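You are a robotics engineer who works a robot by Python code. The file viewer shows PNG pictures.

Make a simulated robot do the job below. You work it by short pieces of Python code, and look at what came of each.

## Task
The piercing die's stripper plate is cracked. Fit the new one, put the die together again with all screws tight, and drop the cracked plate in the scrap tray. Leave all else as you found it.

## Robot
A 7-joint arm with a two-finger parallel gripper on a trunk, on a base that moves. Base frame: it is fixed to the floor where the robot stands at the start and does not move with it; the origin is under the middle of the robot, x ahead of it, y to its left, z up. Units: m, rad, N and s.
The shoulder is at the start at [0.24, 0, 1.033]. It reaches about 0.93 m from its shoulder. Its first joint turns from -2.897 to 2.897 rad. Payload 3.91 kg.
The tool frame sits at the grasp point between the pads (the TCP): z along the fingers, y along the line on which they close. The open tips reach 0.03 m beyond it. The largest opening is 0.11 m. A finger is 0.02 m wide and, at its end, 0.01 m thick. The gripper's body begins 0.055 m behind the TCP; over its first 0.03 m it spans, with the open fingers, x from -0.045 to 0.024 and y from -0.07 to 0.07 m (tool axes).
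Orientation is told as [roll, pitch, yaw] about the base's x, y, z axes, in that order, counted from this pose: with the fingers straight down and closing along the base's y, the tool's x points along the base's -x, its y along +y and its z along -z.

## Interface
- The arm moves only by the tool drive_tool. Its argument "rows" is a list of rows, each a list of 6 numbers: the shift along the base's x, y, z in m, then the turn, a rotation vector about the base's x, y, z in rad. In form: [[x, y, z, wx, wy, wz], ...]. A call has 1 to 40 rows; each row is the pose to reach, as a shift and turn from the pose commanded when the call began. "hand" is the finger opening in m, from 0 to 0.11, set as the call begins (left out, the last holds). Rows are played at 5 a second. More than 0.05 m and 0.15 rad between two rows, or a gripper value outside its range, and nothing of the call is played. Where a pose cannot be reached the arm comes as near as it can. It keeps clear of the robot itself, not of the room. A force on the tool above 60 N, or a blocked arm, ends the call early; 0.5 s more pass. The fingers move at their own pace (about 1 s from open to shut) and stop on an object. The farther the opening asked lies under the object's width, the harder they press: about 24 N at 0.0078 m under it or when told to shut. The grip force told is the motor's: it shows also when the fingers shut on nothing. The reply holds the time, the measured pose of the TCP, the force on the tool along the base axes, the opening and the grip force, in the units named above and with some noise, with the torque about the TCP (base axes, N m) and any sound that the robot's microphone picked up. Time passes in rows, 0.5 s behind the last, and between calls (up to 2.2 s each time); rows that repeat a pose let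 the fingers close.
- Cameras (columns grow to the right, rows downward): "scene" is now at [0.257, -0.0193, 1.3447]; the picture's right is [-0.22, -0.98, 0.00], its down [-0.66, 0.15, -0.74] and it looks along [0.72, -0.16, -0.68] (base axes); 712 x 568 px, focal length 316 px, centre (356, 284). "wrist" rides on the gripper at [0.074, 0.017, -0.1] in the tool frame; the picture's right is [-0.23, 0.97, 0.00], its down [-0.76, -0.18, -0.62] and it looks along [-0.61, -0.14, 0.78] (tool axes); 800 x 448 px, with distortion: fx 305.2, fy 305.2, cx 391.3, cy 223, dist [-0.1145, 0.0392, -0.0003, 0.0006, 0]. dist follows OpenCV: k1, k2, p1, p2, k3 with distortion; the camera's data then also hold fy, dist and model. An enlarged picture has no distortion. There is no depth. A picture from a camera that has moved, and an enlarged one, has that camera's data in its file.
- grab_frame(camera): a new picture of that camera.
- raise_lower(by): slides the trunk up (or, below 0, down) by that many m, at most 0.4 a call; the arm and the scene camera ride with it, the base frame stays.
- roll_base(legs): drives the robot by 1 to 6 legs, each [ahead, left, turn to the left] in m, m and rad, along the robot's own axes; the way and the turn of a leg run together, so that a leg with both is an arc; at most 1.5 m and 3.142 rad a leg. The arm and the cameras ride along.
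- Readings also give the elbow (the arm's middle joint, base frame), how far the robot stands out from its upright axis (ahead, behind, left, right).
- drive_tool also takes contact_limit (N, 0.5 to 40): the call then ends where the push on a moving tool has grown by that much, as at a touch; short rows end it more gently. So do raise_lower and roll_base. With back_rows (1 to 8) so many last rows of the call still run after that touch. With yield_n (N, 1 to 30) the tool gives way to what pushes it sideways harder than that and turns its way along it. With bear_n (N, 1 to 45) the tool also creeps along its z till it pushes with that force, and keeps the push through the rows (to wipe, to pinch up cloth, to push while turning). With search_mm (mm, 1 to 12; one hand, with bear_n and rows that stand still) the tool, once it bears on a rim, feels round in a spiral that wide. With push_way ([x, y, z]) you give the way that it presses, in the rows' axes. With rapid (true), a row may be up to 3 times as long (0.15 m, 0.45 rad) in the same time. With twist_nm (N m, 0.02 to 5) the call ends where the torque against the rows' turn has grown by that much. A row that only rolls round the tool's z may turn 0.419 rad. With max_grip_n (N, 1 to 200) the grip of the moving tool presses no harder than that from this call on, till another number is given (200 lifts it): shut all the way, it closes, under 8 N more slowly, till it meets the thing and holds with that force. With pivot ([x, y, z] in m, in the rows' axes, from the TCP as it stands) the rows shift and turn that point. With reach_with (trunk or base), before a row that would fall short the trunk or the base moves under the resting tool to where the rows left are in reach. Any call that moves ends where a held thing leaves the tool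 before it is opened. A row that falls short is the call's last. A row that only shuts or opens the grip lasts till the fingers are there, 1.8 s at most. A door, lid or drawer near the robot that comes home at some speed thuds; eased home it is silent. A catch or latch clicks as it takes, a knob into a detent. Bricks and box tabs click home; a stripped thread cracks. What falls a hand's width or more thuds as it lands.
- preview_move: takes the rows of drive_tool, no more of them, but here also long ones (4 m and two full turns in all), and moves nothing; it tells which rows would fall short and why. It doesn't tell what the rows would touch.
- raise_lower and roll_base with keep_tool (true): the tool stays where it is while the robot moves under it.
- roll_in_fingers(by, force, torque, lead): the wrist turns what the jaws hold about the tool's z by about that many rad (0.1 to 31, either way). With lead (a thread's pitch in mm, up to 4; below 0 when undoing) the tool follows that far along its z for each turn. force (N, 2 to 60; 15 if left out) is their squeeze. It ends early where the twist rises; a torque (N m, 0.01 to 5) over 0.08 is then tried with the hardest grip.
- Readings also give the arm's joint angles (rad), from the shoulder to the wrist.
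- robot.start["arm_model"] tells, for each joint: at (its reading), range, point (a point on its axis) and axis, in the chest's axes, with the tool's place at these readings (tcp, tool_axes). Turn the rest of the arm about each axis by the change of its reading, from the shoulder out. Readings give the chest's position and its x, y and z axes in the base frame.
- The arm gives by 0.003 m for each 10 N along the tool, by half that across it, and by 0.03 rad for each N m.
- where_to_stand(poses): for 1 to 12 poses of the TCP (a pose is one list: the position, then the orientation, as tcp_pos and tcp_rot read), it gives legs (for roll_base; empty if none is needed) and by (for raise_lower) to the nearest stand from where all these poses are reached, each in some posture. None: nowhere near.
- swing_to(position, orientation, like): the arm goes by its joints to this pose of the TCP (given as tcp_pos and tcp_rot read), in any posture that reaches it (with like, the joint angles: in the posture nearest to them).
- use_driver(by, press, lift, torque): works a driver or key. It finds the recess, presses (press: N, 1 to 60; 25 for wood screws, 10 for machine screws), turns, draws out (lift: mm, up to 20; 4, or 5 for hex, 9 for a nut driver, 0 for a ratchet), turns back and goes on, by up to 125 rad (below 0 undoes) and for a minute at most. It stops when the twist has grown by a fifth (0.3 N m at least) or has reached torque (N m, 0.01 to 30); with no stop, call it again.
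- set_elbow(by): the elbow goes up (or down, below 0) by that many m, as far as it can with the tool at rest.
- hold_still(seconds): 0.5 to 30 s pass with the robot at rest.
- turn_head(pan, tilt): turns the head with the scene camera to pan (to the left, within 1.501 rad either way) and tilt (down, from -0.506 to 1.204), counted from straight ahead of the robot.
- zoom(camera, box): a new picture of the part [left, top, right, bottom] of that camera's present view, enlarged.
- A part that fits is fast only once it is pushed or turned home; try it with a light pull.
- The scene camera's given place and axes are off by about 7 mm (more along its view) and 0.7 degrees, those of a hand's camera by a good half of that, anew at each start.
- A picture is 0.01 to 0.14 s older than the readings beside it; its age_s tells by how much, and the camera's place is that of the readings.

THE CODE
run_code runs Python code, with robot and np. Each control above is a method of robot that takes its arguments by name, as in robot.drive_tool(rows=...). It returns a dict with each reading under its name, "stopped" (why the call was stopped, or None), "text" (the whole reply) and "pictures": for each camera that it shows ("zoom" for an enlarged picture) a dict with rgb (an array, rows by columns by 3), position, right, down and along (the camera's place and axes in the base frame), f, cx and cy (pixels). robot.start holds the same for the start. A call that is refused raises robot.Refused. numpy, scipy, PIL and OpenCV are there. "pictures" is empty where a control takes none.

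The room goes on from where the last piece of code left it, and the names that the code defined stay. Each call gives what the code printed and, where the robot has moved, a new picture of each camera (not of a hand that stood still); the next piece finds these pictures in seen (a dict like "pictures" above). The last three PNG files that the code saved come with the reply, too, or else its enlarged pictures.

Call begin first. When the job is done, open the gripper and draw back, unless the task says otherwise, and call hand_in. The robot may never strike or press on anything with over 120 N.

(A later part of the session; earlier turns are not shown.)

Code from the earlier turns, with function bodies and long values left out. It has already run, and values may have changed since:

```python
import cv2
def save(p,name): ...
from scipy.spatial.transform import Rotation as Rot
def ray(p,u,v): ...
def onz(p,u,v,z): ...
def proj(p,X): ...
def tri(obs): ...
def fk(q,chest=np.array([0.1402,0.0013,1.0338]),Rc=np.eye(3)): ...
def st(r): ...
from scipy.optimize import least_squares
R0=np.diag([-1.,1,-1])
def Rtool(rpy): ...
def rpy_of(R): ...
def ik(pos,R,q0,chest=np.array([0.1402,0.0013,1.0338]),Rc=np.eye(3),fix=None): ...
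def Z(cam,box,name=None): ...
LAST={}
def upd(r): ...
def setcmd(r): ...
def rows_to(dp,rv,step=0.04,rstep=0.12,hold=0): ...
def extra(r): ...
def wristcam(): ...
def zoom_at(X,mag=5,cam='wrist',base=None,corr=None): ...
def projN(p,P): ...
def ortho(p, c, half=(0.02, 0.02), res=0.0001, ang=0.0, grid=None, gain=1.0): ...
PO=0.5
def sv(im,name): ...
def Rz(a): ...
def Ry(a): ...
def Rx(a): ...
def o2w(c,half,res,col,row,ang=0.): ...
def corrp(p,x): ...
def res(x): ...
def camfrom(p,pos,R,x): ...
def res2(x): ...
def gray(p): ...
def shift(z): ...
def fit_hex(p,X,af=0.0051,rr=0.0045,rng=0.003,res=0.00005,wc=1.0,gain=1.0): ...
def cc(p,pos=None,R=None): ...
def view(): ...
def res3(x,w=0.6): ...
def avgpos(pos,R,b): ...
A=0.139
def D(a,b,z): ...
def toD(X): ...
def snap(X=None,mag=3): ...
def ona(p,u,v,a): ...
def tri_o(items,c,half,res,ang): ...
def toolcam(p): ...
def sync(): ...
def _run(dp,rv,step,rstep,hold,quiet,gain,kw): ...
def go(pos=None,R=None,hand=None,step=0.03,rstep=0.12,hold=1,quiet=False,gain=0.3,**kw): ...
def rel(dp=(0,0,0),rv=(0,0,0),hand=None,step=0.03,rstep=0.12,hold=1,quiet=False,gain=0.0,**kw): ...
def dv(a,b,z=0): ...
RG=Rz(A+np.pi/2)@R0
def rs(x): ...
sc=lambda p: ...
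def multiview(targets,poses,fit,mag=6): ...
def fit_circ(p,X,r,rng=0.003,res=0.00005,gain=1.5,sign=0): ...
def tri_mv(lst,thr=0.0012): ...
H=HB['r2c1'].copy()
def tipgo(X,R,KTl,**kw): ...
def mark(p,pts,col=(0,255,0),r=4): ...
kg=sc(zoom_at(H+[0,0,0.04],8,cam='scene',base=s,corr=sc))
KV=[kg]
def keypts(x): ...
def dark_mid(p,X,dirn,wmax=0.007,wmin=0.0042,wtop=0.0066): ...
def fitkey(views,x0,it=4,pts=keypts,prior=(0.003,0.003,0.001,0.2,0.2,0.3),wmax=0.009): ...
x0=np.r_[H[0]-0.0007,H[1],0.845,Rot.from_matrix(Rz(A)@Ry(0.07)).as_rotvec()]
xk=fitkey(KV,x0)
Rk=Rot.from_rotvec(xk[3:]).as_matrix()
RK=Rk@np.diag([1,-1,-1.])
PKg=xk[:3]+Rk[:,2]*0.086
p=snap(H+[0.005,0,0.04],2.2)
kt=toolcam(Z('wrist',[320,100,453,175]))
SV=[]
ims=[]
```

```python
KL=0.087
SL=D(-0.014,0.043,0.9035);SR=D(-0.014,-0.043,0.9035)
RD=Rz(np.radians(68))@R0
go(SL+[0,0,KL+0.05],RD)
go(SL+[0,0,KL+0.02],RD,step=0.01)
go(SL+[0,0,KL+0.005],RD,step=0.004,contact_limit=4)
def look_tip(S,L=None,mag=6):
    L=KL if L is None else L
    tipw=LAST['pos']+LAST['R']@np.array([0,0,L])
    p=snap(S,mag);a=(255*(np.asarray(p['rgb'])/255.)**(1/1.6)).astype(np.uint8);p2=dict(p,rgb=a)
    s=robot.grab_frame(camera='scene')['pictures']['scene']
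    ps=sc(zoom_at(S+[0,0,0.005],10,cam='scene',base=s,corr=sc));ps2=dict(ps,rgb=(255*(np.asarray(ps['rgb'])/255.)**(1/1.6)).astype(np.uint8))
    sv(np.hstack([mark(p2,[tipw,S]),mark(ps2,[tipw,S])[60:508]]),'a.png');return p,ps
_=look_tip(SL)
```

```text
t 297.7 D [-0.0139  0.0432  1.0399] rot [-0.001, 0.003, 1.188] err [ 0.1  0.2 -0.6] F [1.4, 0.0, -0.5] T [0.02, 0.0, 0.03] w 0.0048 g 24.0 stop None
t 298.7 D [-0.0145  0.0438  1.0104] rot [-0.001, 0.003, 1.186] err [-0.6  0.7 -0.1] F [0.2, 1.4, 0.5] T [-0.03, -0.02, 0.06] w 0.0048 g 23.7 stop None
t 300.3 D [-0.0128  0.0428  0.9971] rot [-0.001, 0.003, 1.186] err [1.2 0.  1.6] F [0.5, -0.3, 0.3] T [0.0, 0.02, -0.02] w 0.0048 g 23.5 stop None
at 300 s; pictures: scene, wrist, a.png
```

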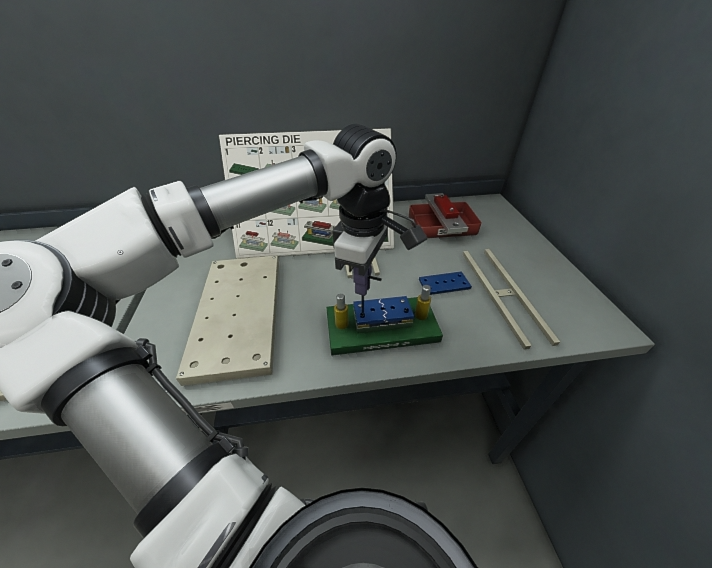

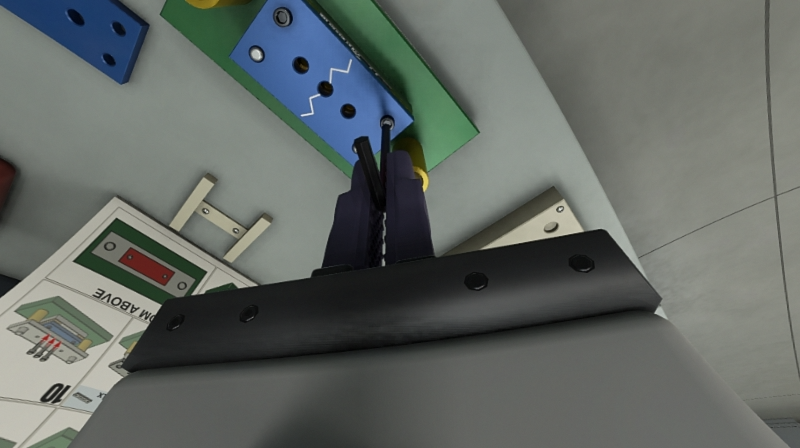

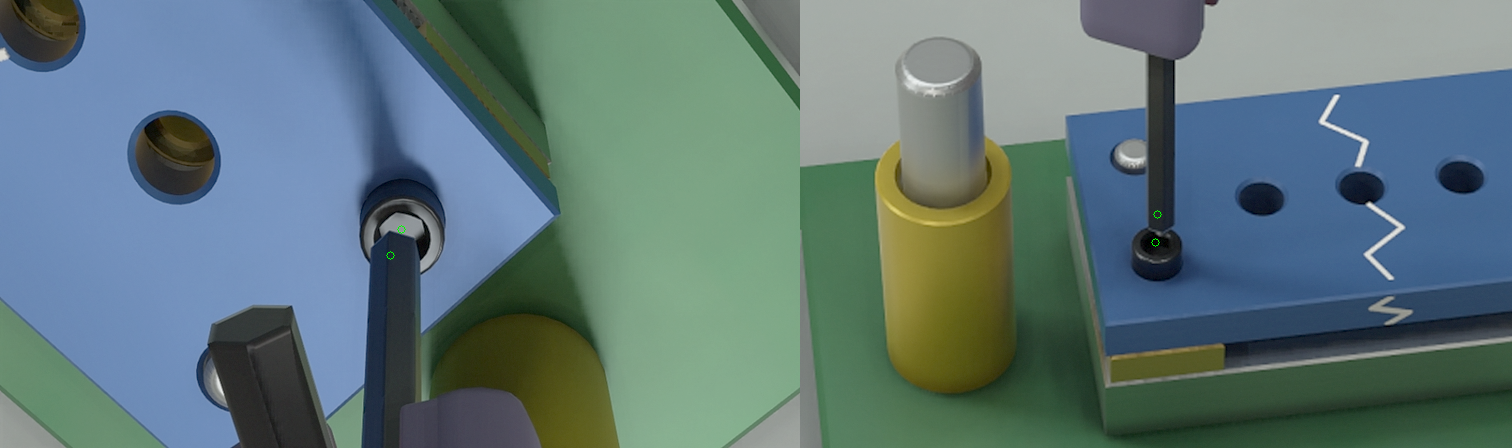

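```python
r=upd(robot.use_driver(by=-2.0,press=10,lift=5));sync();print(r['text'])
_=look_tip(SL)
```

```text
time_s: 316.5
tcp_pos: [0.6684, -0.009, 0.9881]
tcp_rot: [-0.016, -0.009, 1.388]
contact_force: [0.6, 0.2, -0.3]
torque: [-0.05, 0.02, -0.13]
width: 0.0049
grip_force: 23.8
joint angles: [-1.066, 1.923, 1.344, 2.026, 1.171, 1.604, 0.744]
elbow: [0.4478, 0.2774, 1.1661]
trunk travel left (down, up): [-0.548, 0.135]
robot x, y, heading: [0.0141, -0.0019, 0.001]
stands out: [0.713, 0.34, 0.348, 0.34]
chest position: [0.1549, 0.0, 1.0314]
chest axes: [[1.0, -0.002, 0.0001], [0.002, 1.0, 0.0], [-0.0001, 0.0, 1.0]]
head pan, tilt: [0.0, 0.75]
turned: -0.052
stopped: the grip bears no more twist
at 316 s; pictures: scene, wrist, a.png
```

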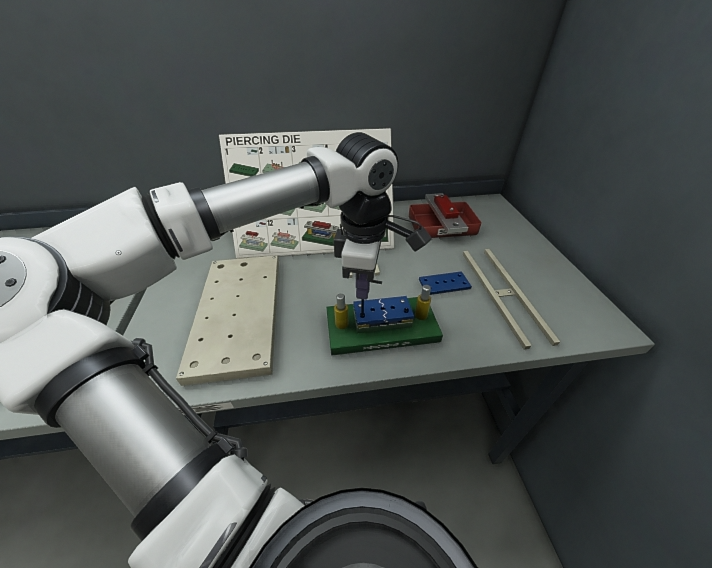

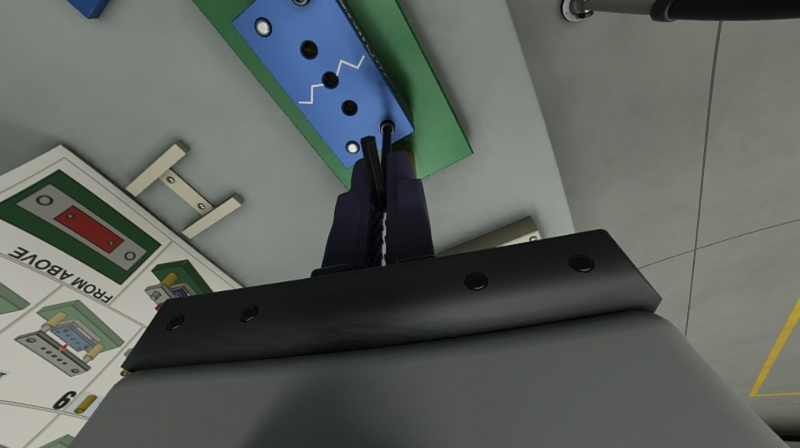

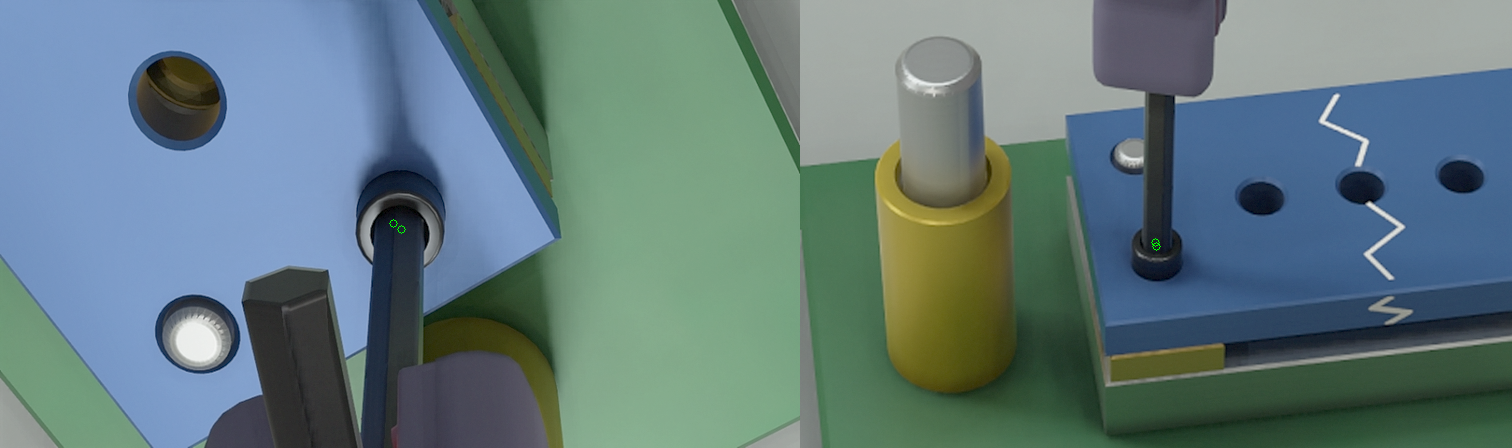

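```python
# stand the tool upright about the tip
tip=LAST['pos']+LAST['R']@np.array([0,0,KL])
yaw=LAST['r']['tcp_rot'][2]
go(np.array([SL[0],SL[1],LAST['pos'][2]-0.002]),Rz(yaw)@R0,hold=3,gain=0)
for i in range(10):
    r=rel(rv=(0,0,0.03),hold=3,quiet=True)
    print(i,r['tcp_rot'],r['contact_force'],r['torque'],r['width'],r['grip_force'],r['stopped'])
    if r['width']>0.0075 or abs(r['torque'][2])>1.2: break
_=look_tip(SL)
```

```text
t 317.3 D [-0.0129  0.0435  0.9872] rot [-0.004, -0.006, 1.393] err [1.1 0.6 1.1] F [1.3, 0.6, 4.7] T [0.01, -0.16, -0.16] w 0.0049 g 24.4 stop None
   ! mean force: [0.7, 0.48, 4.27]
0 [-0.003, 0.001, 1.416] [0.6, -1.3, 4.9] [-0.11, -0.13, -0.18] 0.0049 23.3 None
1 [-0.004, 0.001, 1.445] [0.5, 0.4, 5.1] [-0.07, -0.09, -0.22] 0.0049 24.0 None
2 [-0.002, 0.005, 1.47] [-1.0, 0.0, 5.1] [-0.1, -0.15, -0.26] 0.0051 24.4 None
3 [-0.009, 0.003, 1.506] [0.9, -0.3, 4.6] [-0.16, -0.15, -0.23] 0.0052 23.9 None
4 [-0.005, 0.0, 1.536] [-0.5, 0.3, 5.1] [-0.11, -0.21, -0.26] 0.0057 24.2 None
5 [-0.003, 0.004, 1.561] [0.8, -0.7, 3.6] [-0.11, -0.21, -0.29] 0.0057 24.4 None
6 [0.0, -0.002, 1.595] [-0.6, 0.1, 3.9] [-0.05, -0.22, -0.25] 0.0062 24.2 None
7 [-0.011, 0.002, 1.623] [0.8, -0.2, 4.6] [-0.05, -0.22, -0.22] 0.0063 23.9 None
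8 [-0.01, 0.004, 1.658] [1.8, 1.3, 4.9] [-0.08, -0.22, -0.26] 0.0066 24.3 None
9 [-0.006, 0.004, 1.683] [0.7, 0.5, 3.3] [-0.11, -0.23, -0.28] 0.0069 23.7 None
at 326 s; pictures: scene, wrist, a.png
```

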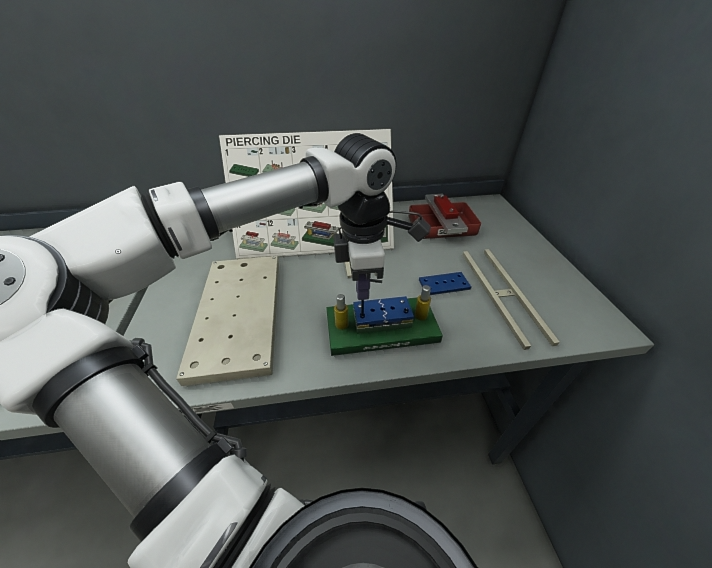

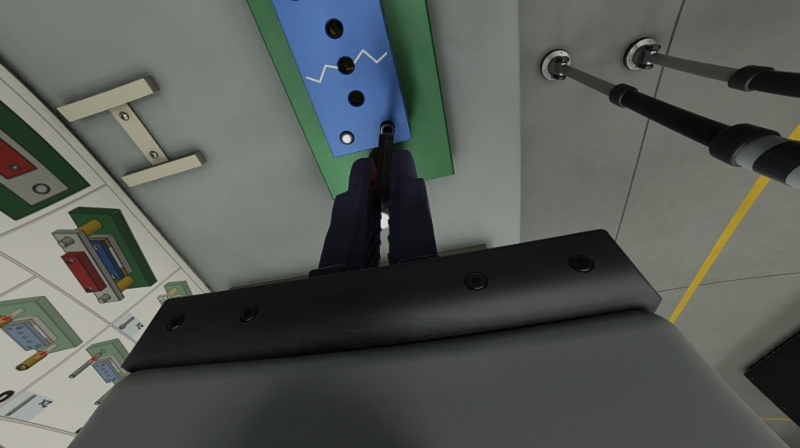

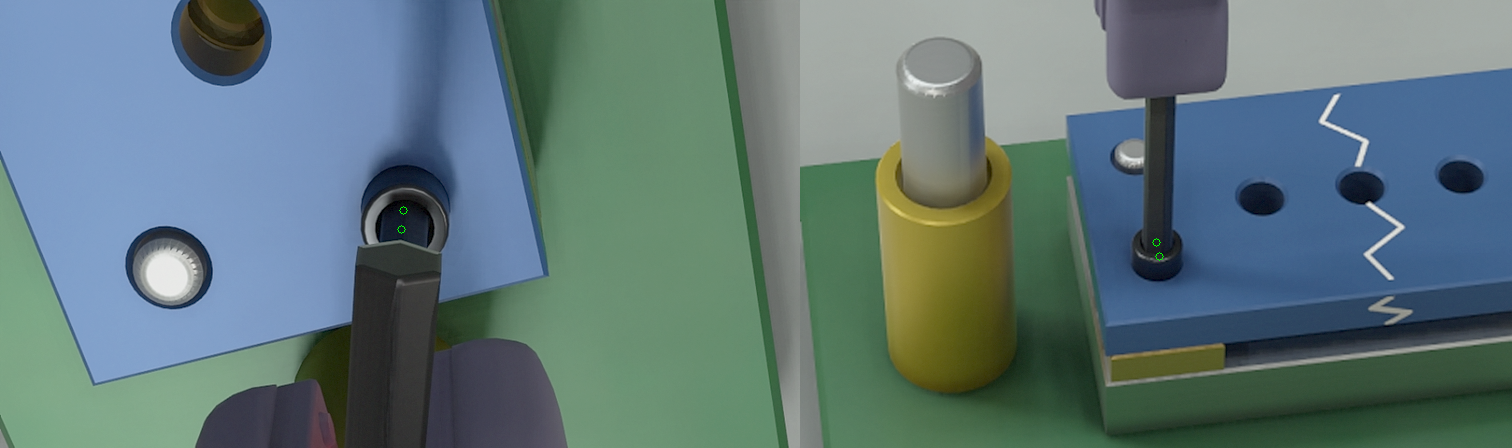

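```python
for i in range(12):
    r=rel(rv=(0,0,-0.045),hold=2,quiet=True)
    print(i,r['tcp_rot'],r['contact_force'],r['torque'],r['width'])
    if r['tcp_rot'][2]<1.24: break
r=rel((0,0,0.012),step=0.002,contact_limit=12)
rel((0,0,0.03))
kt2=toolcam(Z('wrist',[320,100,453,175]))
sv(mark(kt2,[[0,0,z] for z in (0.0858,0.07,0.05,0.03)]),'b.png')
p=snap(SL,6);Xw,yaw,s_,vis=fit_hex(p,SL,gain=1.8);print(toD(Xw),np.degrees(yaw));sv(vis,'a.png')
```

```text
0 [-0.007, 0.0, 1.646] [0.3, 1.4, 4.6] [-0.01, -0.22, -0.2] 0.0061
1 [-0.006, -0.001, 1.602] [1.6, 0.5, 4.2] [-0.02, -0.23, -0.2] 0.0056
2 [-0.005, -0.003, 1.558] [0.6, 0.3, 4.5] [0.0, -0.2, -0.15] 0.0055
3 [-0.001, -0.005, 1.519] [-0.4, 2.2, 5.2] [0.1, -0.13, -0.14] 0.0051
4 [0.001, -0.004, 1.468] [0.2, 0.9, 4.8] [0.01, -0.05, -0.17] 0.0048
5 [-0.004, -0.006, 1.425] [0.8, 0.6, 4.3] [0.1, -0.07, -0.08] 0.0048
6 [-0.003, -0.001, 1.382] [-0.3, 1.6, 4.7] [0.07, 0.03, 0.01] 0.0048
7 [-0.003, 0.0, 1.341] [-0.6, 0.4, 3.4] [-0.02, -0.02, 0.03] 0.0048
8 [-0.004, 0.002, 1.294] [-0.2, 0.4, 3.8] [-0.02, 0.01, -0.02] 0.0048
9 [-0.004, 0.002, 1.253] [-0.2, 0.7, 6.4] [0.0, 0.02, 0.02] 0.0048
10 [0.002, 0.003, 1.197] [0.8, 0.2, 7.3] [0.01, -0.02, 0.05] 0.0048
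t 335.9 D [-0.0125  0.0444  0.9962] rot [0.004, 0.003, 1.197] err [ 1.3  1.6 -1.9] F [-0.1, -0.1, -0.5] T [-0.01, 0.01, 0.03] w 0.0048 g 24.5 stop None
t 336.7 D [-0.0124  0.0436  1.0277] rot [0.006, 0.005, 1.197] err [ 1.5  0.8 -0.4] F [0.7, 0.6, -0.3] T [0.01, -0.01, 0.02] w 0.0048 g 24.8 stop None
[-0.0141  0.0429  0.9035] 44.0
at 337 s; pictures: scene, wrist, b.png, a.png
```

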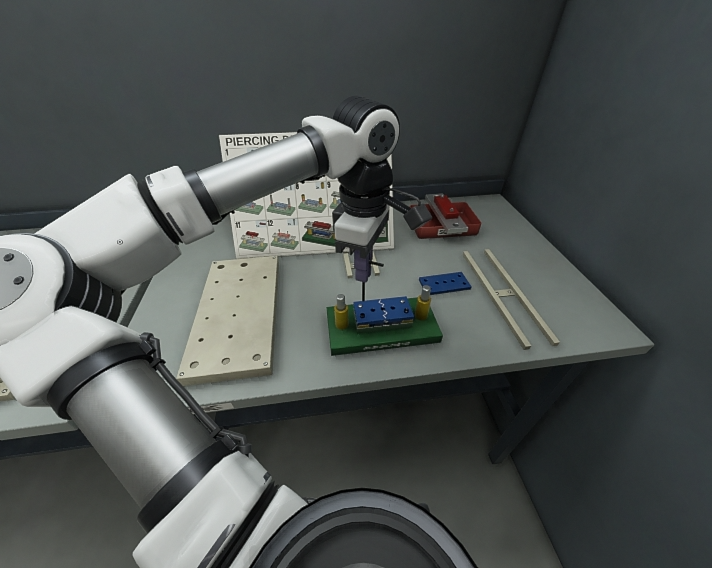

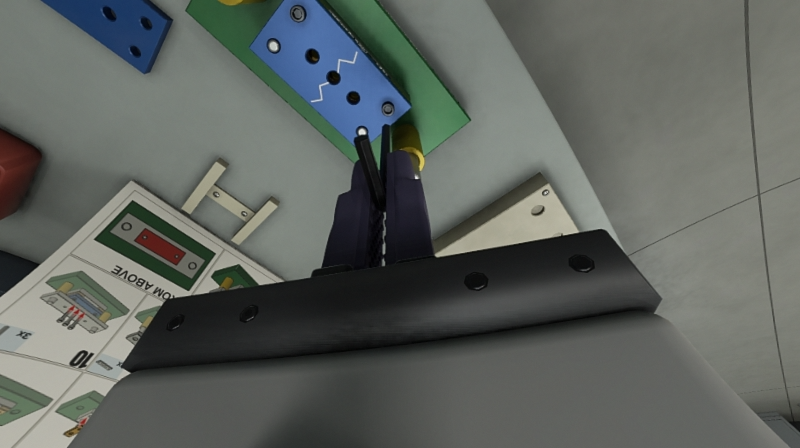

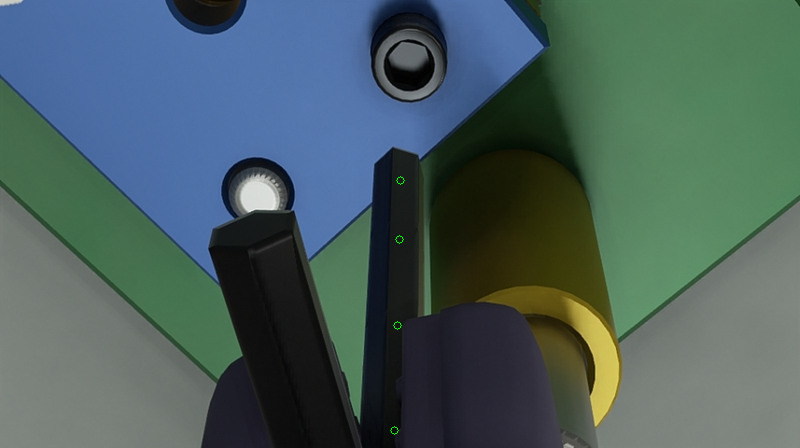

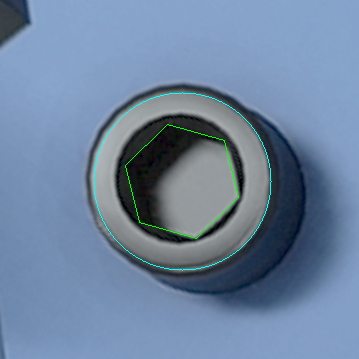

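```python
KT2=np.array([0.0007,-0.0002,0.0868])
go(D(0.03,0.2,1.06),Rz(A+np.pi)@R0,quiet=True)
RV=Rz(A+1.5*np.pi)@R0
tipgo(H+[0,0,0.05],RV,KT2)
tipgo(H+[0,0,0.015],RV,KT2,step=0.01)
tipgo(H+[0,0,0.004],RV,KT2,step=0.004,contact_limit=3)
_=look_tip(H)
```

```text
t 344.2 D [0.0578 0.3533 1.0004] rot [0.001, -0.002, -1.428] err [ 0.6 -0.7 -1.4] F [0.5, -0.3, -1.0] T [0.03, 0.02, 0.0] w 0.0048 g 23.6 stop None
t 345.4 D [0.0554 0.3539 0.9665] rot [0.001, -0.002, -1.428] err [-1.8 -0.4 -0.3] F [-0.1, 0.5, 0.0] T [-0.02, 0.01, 0.0] w 0.0048 g 23.7 stop None
t 346.4 D [0.0579 0.3551 0.9538] rot [0.001, -0.002, -1.428] err [ 0.5  1.1 -2. ] F [-0.7, 0.5, 0.5] T [-0.04, 0.03, 0.0] w 0.0048 g 24.0 stop None
at 346 s; pictures: scene, wrist, a.png
```

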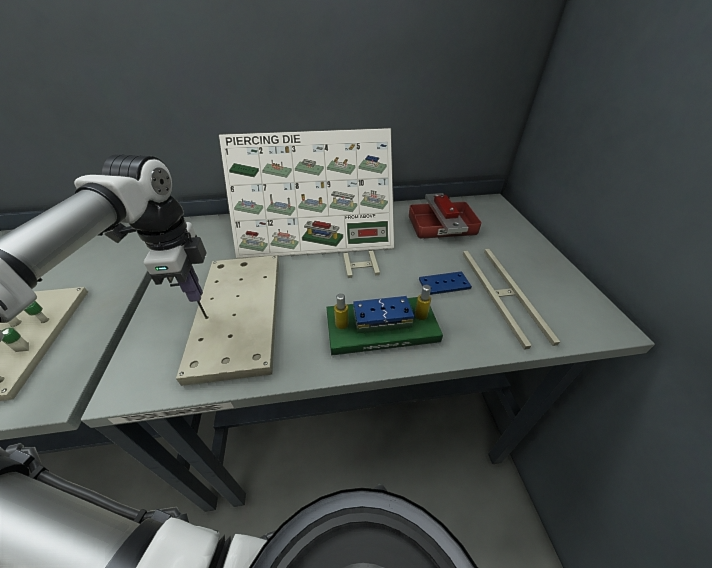

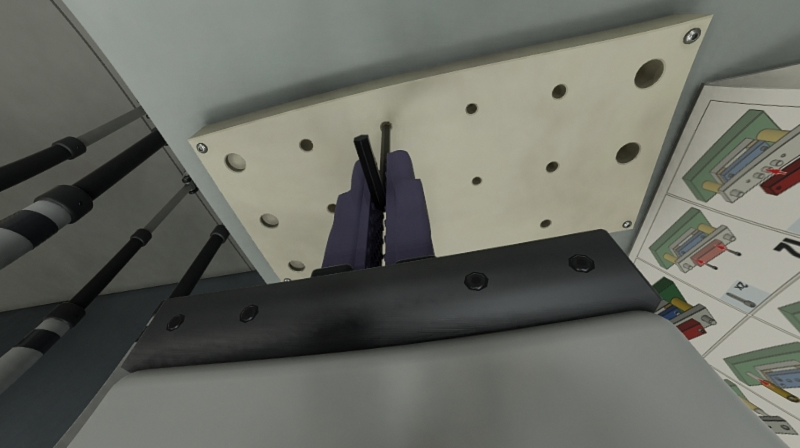

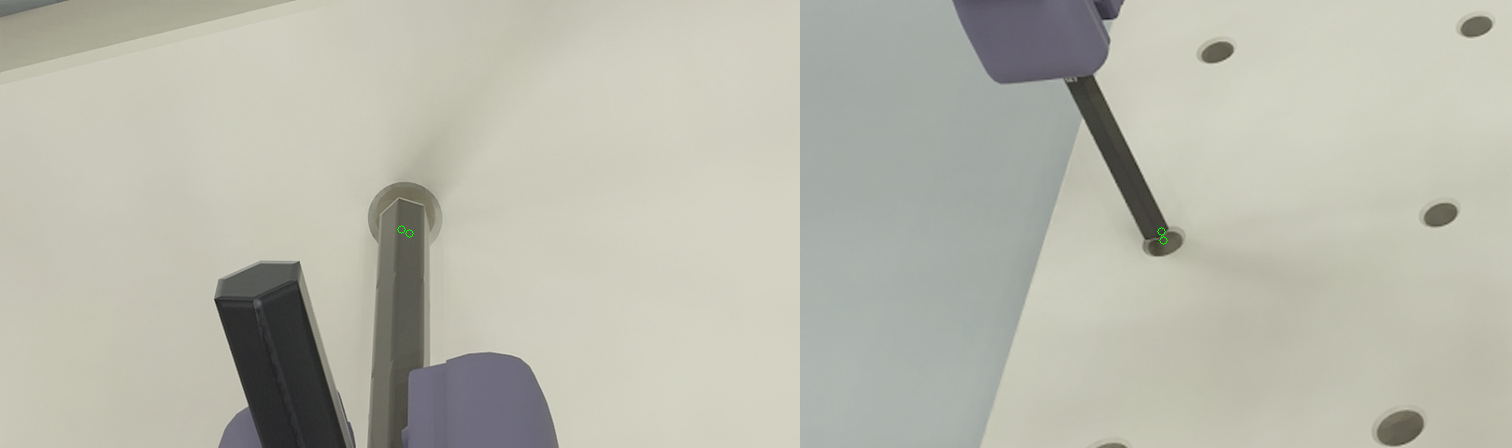

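```python
r=rel(dv(0,-0.0003,-0.027),step=0.001,contact_limit=3)
if LAST['pos'][2]<0.935:
    rel(hand=0.025,hold=4)
    rel((0,0,0.06),step=0.01)
    KV=[]
    s=robot.grab_frame(camera='scene')['pictures']['scene']
    KV.append(sc(zoom_at(H+[0,0,0.04],8,cam='scene',base=s,corr=sc)))
    for pos,R in [(D(0.06,0.37,1.0),RV),(D(0.06,0.36,1.0),Rz(A+1.25*np.pi)@R0),(D(0.08,0.36,1.0),Rz(A+np.pi)@R0),(D(0.08,0.36,1.0),Rz(A+1.65*np.pi)@R0)]:
        go(pos,R,hand=0.09,quiet=True);upd(robot.hold_still(seconds=0.5)); KV.append(snap(H+[0,0.008,0.045],2.6))
    x0=np.r_[H[0],H[1]-0.0007,0.845,Rot.from_matrix(Rz(A+np.pi/2)@Ry(0.05)).as_rotvec()]
    xk=fitkey(KV,x0);Rk=Rot.from_rotvec(xk[3:]).as_matrix();print(toD(xk[:3]),Rz(-A)@Rk)
    sv(np.hstack([cv2.resize(mark(p,[a for a,b in keypts(xk)],r=2),(350,220)) for p in KV]),'a.png')
```

```text
t 352.7 D [0.0573 0.3536 0.9304] rot [0.001, -0.002, -1.428] err [-0.1 -0.5  2.2] F [0.2, -0.6, -0.1] T [0.02, -0.02, -0.01] w 0.0048 g 24.1 stop stopped in row 29: the force on the tool changed by as much as was asked; the commanded pose now lies on the row's line, as far along as the tool got
   ! stopped in row 29: the force on the tool changed by as much as was asked; the commanded pose now lies on the row's line, as far along as the tool got
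t 354.2 D [0.0573 0.3536 0.9304] rot [0.001, -0.002, -1.428] err [0. 0. 0.] F [-0.1, -0.9, 0.5] T [0.0, 0.0, -0.02] w 0.0243 g 0.1 stop None
   ! mean force: [0.04, -0.16, 0.09]
t 355.8 D [0.0574 0.3541 0.9911] rot [0.001, -0.002, -1.429] err [0.  0.5 0.7] F [0.4, -0.2, 0.1] T [-0.01, 0.04, 0.02] w 0.0243 g 0.0 stop None
n 63 rms mm 0.34792687943385986
[0.0579 0.3551 0.8444] [[ 0.0046 -0.9999 -0.0143]
 [ 0.9999  0.0044  0.0123]
 [-0.0123 -0.0143  0.9998]]
at 367 s; pictures: scene, wrist, a.png
```

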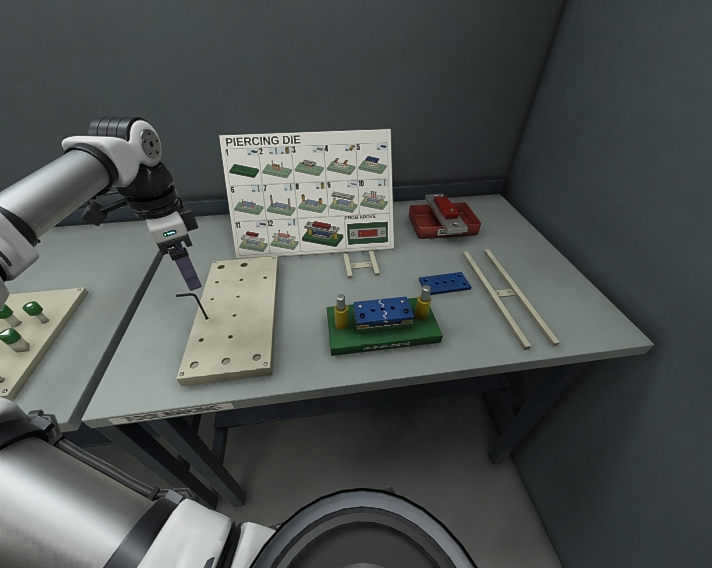

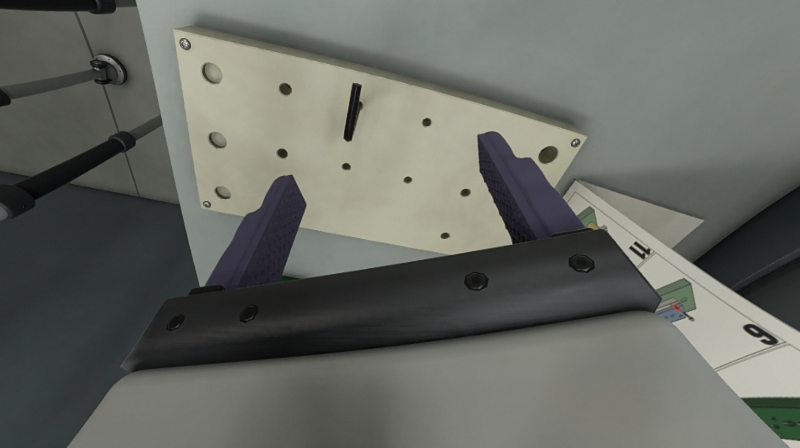

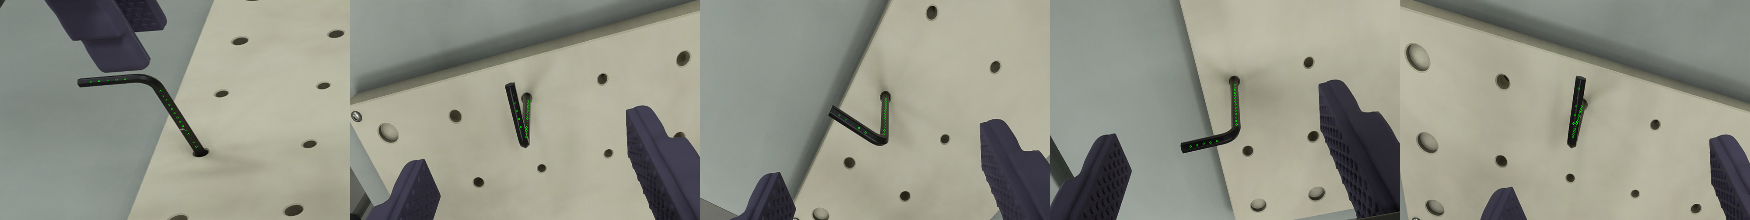

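```python
thC=np.radians(52)
RCk=np.array([[np.cos(thC),0,-np.sin(thC)],[0,-1,0],[-np.sin(thC),0,-np.cos(thC)]]).T
print(np.linalg.det(RCk))
PCk=np.array([0.0184,0,0.0907])+RCk[:,2]*0.003
def graspC(xk,RCk=RCk,PCk=PCk):
    Rk=Rot.from_rotvec(xk[3:]).as_matrix(); RC=Rk@RCk; PC=xk[:3]+Rk@PCk
    go(PC+[0,0,0.07],RC,hand=0.022)
    go(PC+[0,0,0.04],RC,step=0.01)
    go(PC+[0,0,0.01],RC,step=0.005,contact_limit=4)
    return go(PC,RC,step=0.003,contact_limit=4)
r=graspC(xk)
print(LAST['R'].T@(xk[:3]-LAST['pos']),LAST['R'].T@Rk,LAST['q'])
s=robot.grab_frame(camera='scene')['pictures']['scene']
ps=sc(zoom_at(H+[0,0,0.05],7,cam='scene',base=s,corr=sc));sv(mark(ps,[a for a,b in keypts(xk)],r=2),'a.png')
```

```text
1.0
t 368.7 D [0.057  0.3733 1.0028] rot [0.032, -0.923, -1.466] err [ 0.2  1.1 -0.2] F [0.9, -0.1, 0.1] T [-0.02, 0.01, 0.03] w 0.0224 g 0.1 stop None
t 369.7 D [0.0571 0.3727 0.974 ] rot [0.03, -0.923, -1.464] err [0.4 0.6 1. ] F [0.0, -0.6, 0.7] T [0.0, 0.02, 0.0] w 0.0224 g 0.1 stop None
t 371.6 D [0.0555 0.3712 0.9443] rot [0.017, -0.92, -1.446] err [-1.  -1.1  1.3] F [-0.3, 0.7, -0.2] T [0.03, -0.03, -0.02] w 0.0224 g 0.1 stop None
t 372.8 D [0.0559 0.3737 0.9325] rot [0.015, -0.92, -1.444] err [-1.   1.4 -0.5] F [0.4, 0.0, -0.4] T [-0.02, 0.03, 0.01] w 0.0224 g 0.0 stop None
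[0.0589 0.0012 0.0682] [[ 0.6155  0.0067 -0.7881]
 [ 0.0042 -1.     -0.0052]
 [-0.7881 -0.0001 -0.6155]] [-1.433  1.485  1.374  1.154  0.796  1.778 -1.585]
at 373 s; pictures: scene, wrist, a.png
```

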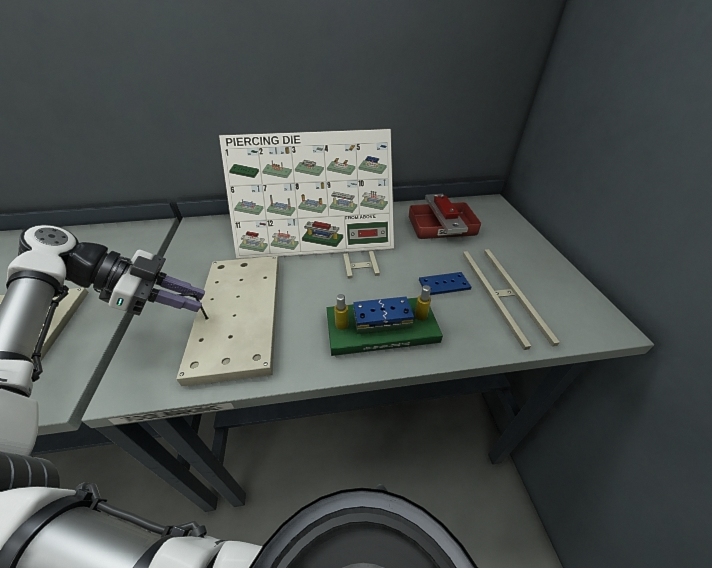

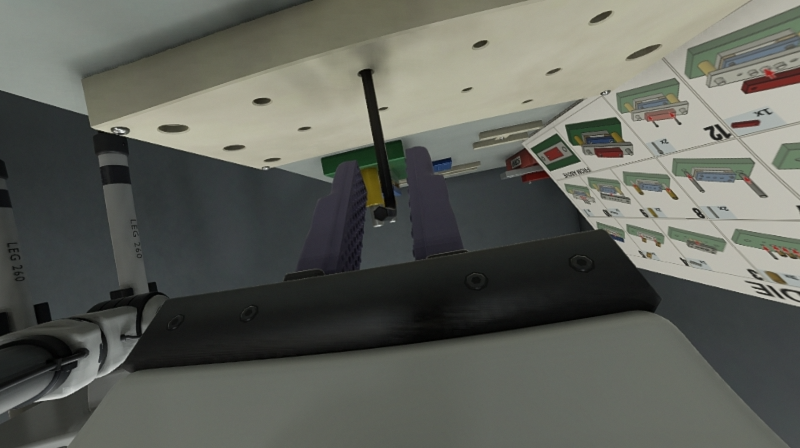

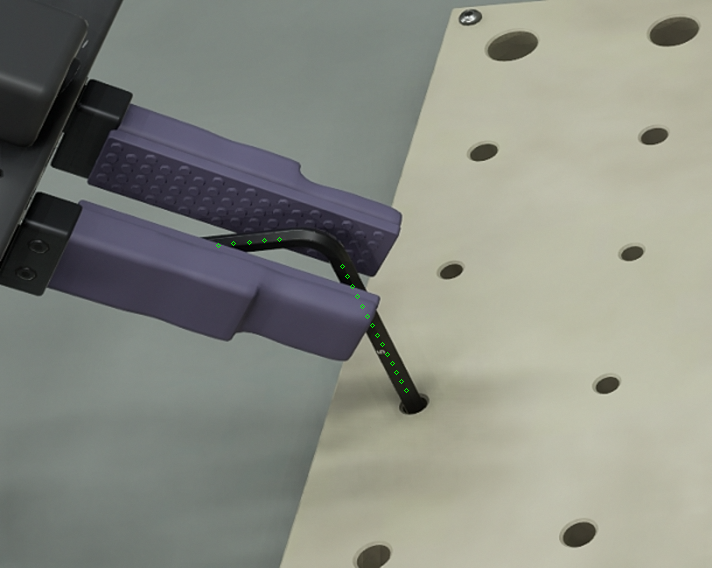

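```python
rel(hand=0.0,hold=5)
KTC=LAST['R'].T@(xk[:3]-LAST['pos']);KTC[1]=0; RKC=RCk.T.copy()   # key axes in the tool frame
rel(Rk[:,2]*0.03,step=0.003,contact_limit=6)
rel((0,0,0.06))
ktc=toolcam(Z('wrist',[270,10,470,200]))
sv(mark(ktc,[KTC+RKC[:,2]*z for z in (0,0.02,0.04,0.06)]+[KTC+RKC[:,2]*0.0907+RKC[:,0]*0.033]),'a.png')
ch=np.array(LAST['r']['chest position'])
def poseC(S,phi,dz=0.):
    R=Rz(phi)@RKC.T; return S+[0,0,dz]-R@KTC,R
for S in (SL,SR):
    q=LAST['q'].copy()
    for ph in range(44,300,20):
        pos,R=poseC(S,np.radians(ph),-0.003)
        q,e=ik(pos,R,q,ch)
        if e>0.002:
            q2=q.copy();q2[6]=-q2[6];q2,e2=ik(pos,R,q2,ch)
            if e2<e:q,e=q2,e2
        print(ph,q,round(e,4),fk(q,ch)[2][3])
```

```text
t 374.8 D [0.056  0.3737 0.9324] rot [0.015, -0.92, -1.444] err [-0.6  1.  -0.5] F [-1.2, 0.1, -0.9] T [-0.01, -0.01, 0.03] w 0.0045 g 24.4 stop None
   ! mean force: [-0.1, 0.08, -0.09]
t 377.2 D [0.0579 0.3737 0.9619] rot [0.015, -0.92, -1.444] err [ 1.7  0.9 -1. ] F [-0.5, -0.5, -0.5] T [0.01, -0.01, -0.01] w 0.0045 g 24.2 stop None
t 378.2 D [0.0568 0.3726 1.0227] rot [0.016, -0.918, -1.454] err [ 0.8 -0.4 -0.2] F [-0.5, -0.3, 0.2] T [-0.04, 0.01, -0.02] w 0.0045 g 23.9 stop None
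44 [-0.9773  1.56    1.3549  1.5606  0.6466  1.877  -1.6087] 0.0 [0.4842 0.2794 1.0383]
64 [-1.1462  1.548   1.3469  1.7238  0.66    1.6141 -1.8226] 0.0 [0.434  0.3142 1.0343]
84 [-1.3163  1.5552  1.3501  1.9149  0.7171  1.3303 -2.0575] 0.0 [0.3782 0.34   1.0368]
104 [-1.4757  1.6137  1.3711  2.1178  0.8191  1.0232 -2.3391] 0.0 [0.3228 0.3547 1.0571]
124 [-1.6112  1.7963  1.4163  2.3162  0.9666  0.666  -2.712 ] 0.0 [0.275  0.351  1.1205]
144 [-1.7007  2.1637  1.4551  2.4891  1.392   0.2806  2.8024] 0.0 [0.2506 0.2985 1.2392]
164 [-1.5723  2.0365  1.3479  2.5656  1.9708  0.7307  1.9587] 0.0115 [0.2882 0.3184 1.2033]
184 [-1.3432  2.1228  1.3426  2.5656  2.0236  1.1334  1.484 ] 0.0189 [0.356  0.287  1.2302]
204 [-1.0968  2.1642  1.4072  2.5544  1.9628  1.5146  1.1012] 0.0 [0.42   0.247  1.2408]
224 [-0.8548  2.1642  1.5123  2.4041  1.7936  1.7909  0.8359] 0.0 [0.476  0.2014 1.2377]
244 [-0.6845  2.1579  1.6233  2.2148  1.6078  1.959   0.6036] 0.0 [0.5096 0.1631 1.2326]
264 [-0.5769  2.1642  1.751   2.0188  1.415   2.0071  0.4014] 0.0109 [0.5263 0.1358 1.2308]
284 [-0.5016  2.1642  1.8839  1.8335  1.2119  2.0071  0.2128] 0.0257 [0.5374 0.1172 1.227 ]
44 [-0.8231  1.5688  1.364   1.5582  0.6497  1.7509 -1.6935] 0.0 [0.5244 0.2407 1.0412]
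64 [-0.9953  1.5643  1.361   1.7498  0.6821  1.4672 -1.922 ] 0.0 [0.4792 0.2835 1.0397]
84 [-1.1606  1.595   1.3756  1.9581  0.7596  1.1621 -2.1821] 0.0 [0.4295 0.3163 1.0502]
104 [-1.3054  1.7117  1.4158  2.1666  0.8816  0.8236 -2.5086] 0.0 [0.3812 0.3343 1.0906]
124 [-1.4162  2.0821  1.5105  2.3567  0.9579  0.3574 -2.9013] 0.0 [0.3373 0.304  1.2127]
144 [-1.3809  2.001   1.4044  2.5025  1.8873  0.5948  2.2147] 0.0 [0.3497 0.3126 1.1901]
164 [-1.2209  2.036   1.3705  2.5656  2.103   0.9918  1.6597] 0.0014 [0.396  0.2877 1.2024]
184 [-0.991   2.1611  1.4192  2.5377  2.0464  1.3267  1.2543] 0.0 [0.4457 0.2289 1.2395]
204 [-0.7346  2.1636  1.5044  2.4159  1.8984  1.6573  0.9844] 0.0 [0.4985 0.1734 1.2377]
224 [-0.5359  2.1585  1.6102  2.2382  1.7222  1.8724  0.7478] 0.0 [0.5306 0.1233 1.2331]
244 [-0.3931  2.1609  1.7267  2.0339  1.5273  1.9941  0.5386] 0.0 [0.5468 0.0838 1.2305]
264 [-0.2978  2.1642  1.8681  1.834   1.3286  2.0071  0.3536] 0.0166 [0.555  0.0572 1.2275]
284 [-0.2264  2.1642  2.0101  1.648   1.1088  2.0071  0.1789] 0.0283 [0.5605 0.038  1.2236]
at 378 s; pictures: scene, wrist, a.png
```

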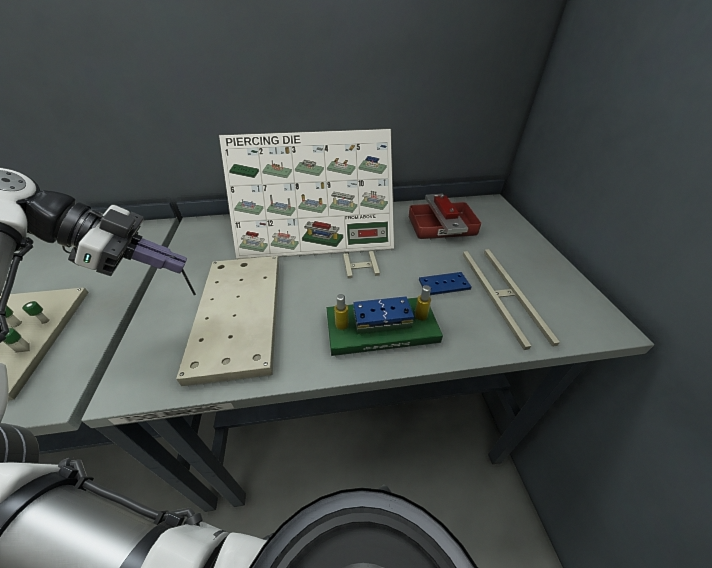

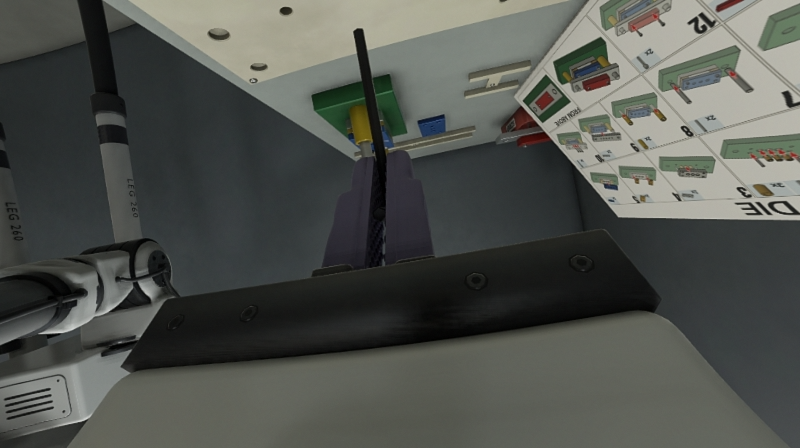

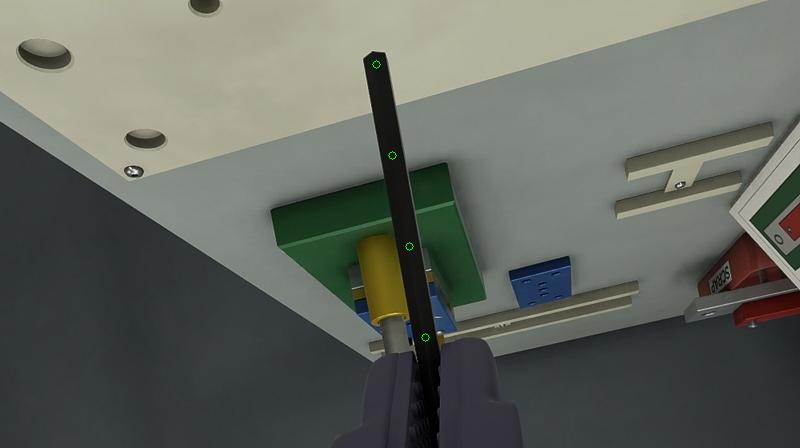

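```python
KTC=KTC-RKC[:,2]*0.0011+np.array([0,-0.0001,0])
def look2(S,tipl,mag=6,name='a.png'):
    tipw=LAST['pos']+LAST['R']@tipl
    p=snap(S,mag);a=(255*(np.asarray(p['rgb'])/255.)**(1/1.8)).astype(np.uint8);p2=dict(p,rgb=a)
    tw=avgpos(LAST['pos'],LAST['R'],wristcam())+LAST['R']@tipl
    s=robot.grab_frame(camera='scene')['pictures']['scene']
    ps=sc(zoom_at(S+[0,0,0.003],14,cam='scene',base=s,corr=sc));ps2=dict(ps,rgb=(255*(np.asarray(ps['rgb'])/255.)**(1/1.8)).astype(np.uint8))
    sv(np.hstack([mark(p2,[tw,S]),mark(ps2,[tw,S])[60:508]]),name);print('tip-S',(toD(tw)-toD(S))*1000);return p,ps
ph=np.radians(74)
go(*poseC(SL,ph,0.07))
go(*poseC(SL,ph,0.02),step=0.01)
go(*poseC(SL,ph,0.004),step=0.004,contact_limit=3)
p,ps=look2(SL,KTC)
```

```text
t 381.0 D [-0.0073  0.0593  1.0628] rot [0.003, -0.904, -1.85] err [-0.5  0.3 -0.1] F [-0.1, 0.3, -0.4] T [0.0, 0.0, -0.03] w 0.0045 g 24.0 stop None
t 382.3 D [-0.0064  0.0585  1.013 ] rot [0.001, -0.904, -1.848] err [ 0.5 -0.4  0.1] F [-0.4, -1.1, -0.1] T [0.04, -0.03, 0.0] w 0.0045 g 23.8 stop None
t 384.1 D [-0.0057  0.0574  0.997 ] rot [0.003, -0.904, -1.85] err [ 1.4 -1.4  0.1] F [0.9, 0.1, 0.5] T [-0.06, 0.01, 0.0] w 0.0045 g 24.0 stop stopped in row 6: the force on the tool changed by as much as was asked; the commanded pose now lies on the row's line, as far along as the tool got
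   ! stopped in row 6: the force on the tool changed by as much as was asked; the commanded pose now lies on the row's line, as far along as the tool got
tip-S [ 1.0047 -0.1572  4.3711]
at 384 s; pictures: scene, wrist, a.png
```

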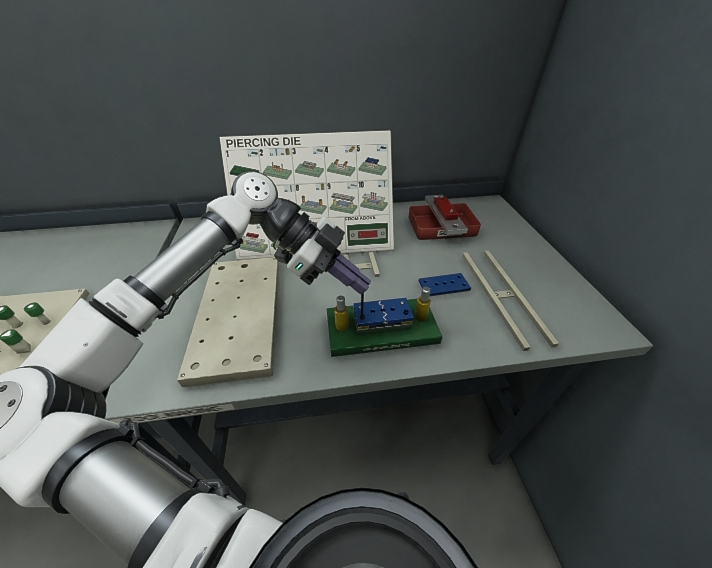

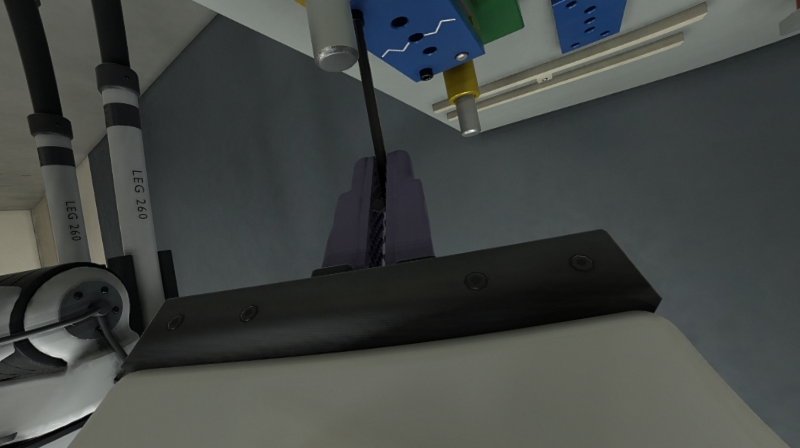

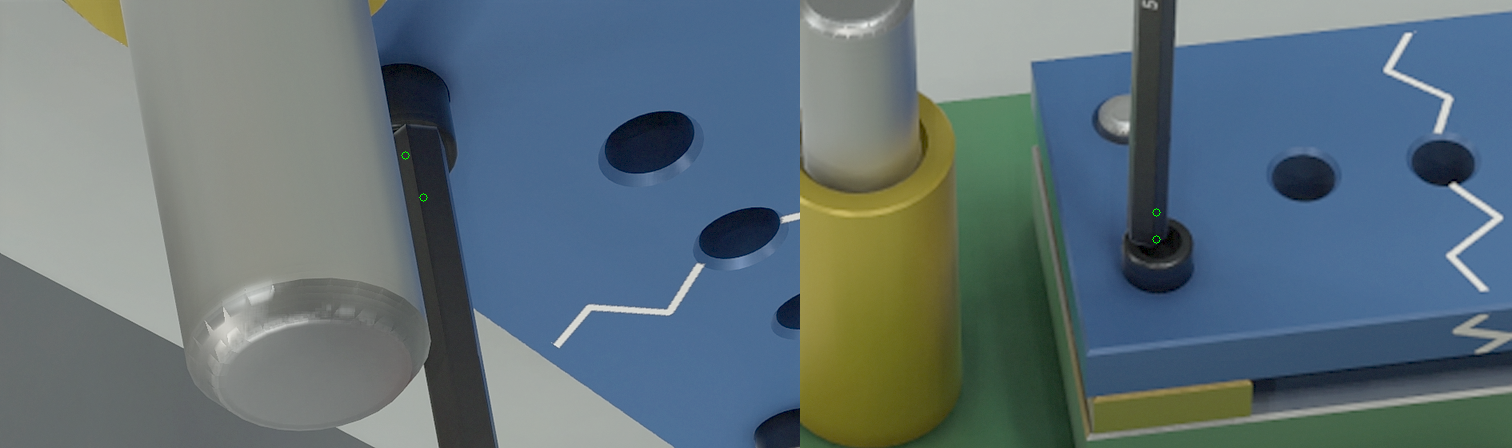

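```python
rel((0,0,0.045),step=0.01)
ims=[mark(ktc,[KTC+RKC[:,2]*z for z in (0,0.02,0.04,0.06)])[:,280:520]]
for i in range(3):
    k_=toolcam(Z('wrist',[270,10,470,200]));ims.append(mark(k_,[KTC+RKC[:,2]*z for z in (0,0.02,0.04,0.06)])[:,280:520])
    r=upd(robot.hold_still(seconds=2));print(r['width'],r['grip_force'])
sv(np.hstack(ims),'a.png')
s=robot.grab_frame(camera='scene')['pictures']['scene']
ps=sc(zoom_at(LAST['pos']+[0,0,-0.035],6,cam='scene',base=s,corr=sc))
sv(mark(ps,[LAST['pos']+LAST['R']@v for v in [KTC+RKC[:,2]*z for z in (0,0.02,0.04,0.06,0.0907)]+[KTC+RKC[:,2]*0.0907+RKC[:,0]*0.033]]),'b.png')
```

```text
t 385.5 D [-0.0062  0.0568  1.0423] rot [0.001, -0.902, -1.848] err [-0.5 -0.7  0.3] F [-0.2, -0.1, -0.6] T [-0.01, 0.01, 0.0] w 0.0045 g 23.4 stop None
0.0045 24.4
0.0045 24.0
0.0045 23.7
at 392 s; pictures: scene, wrist, a.png, b.png
```

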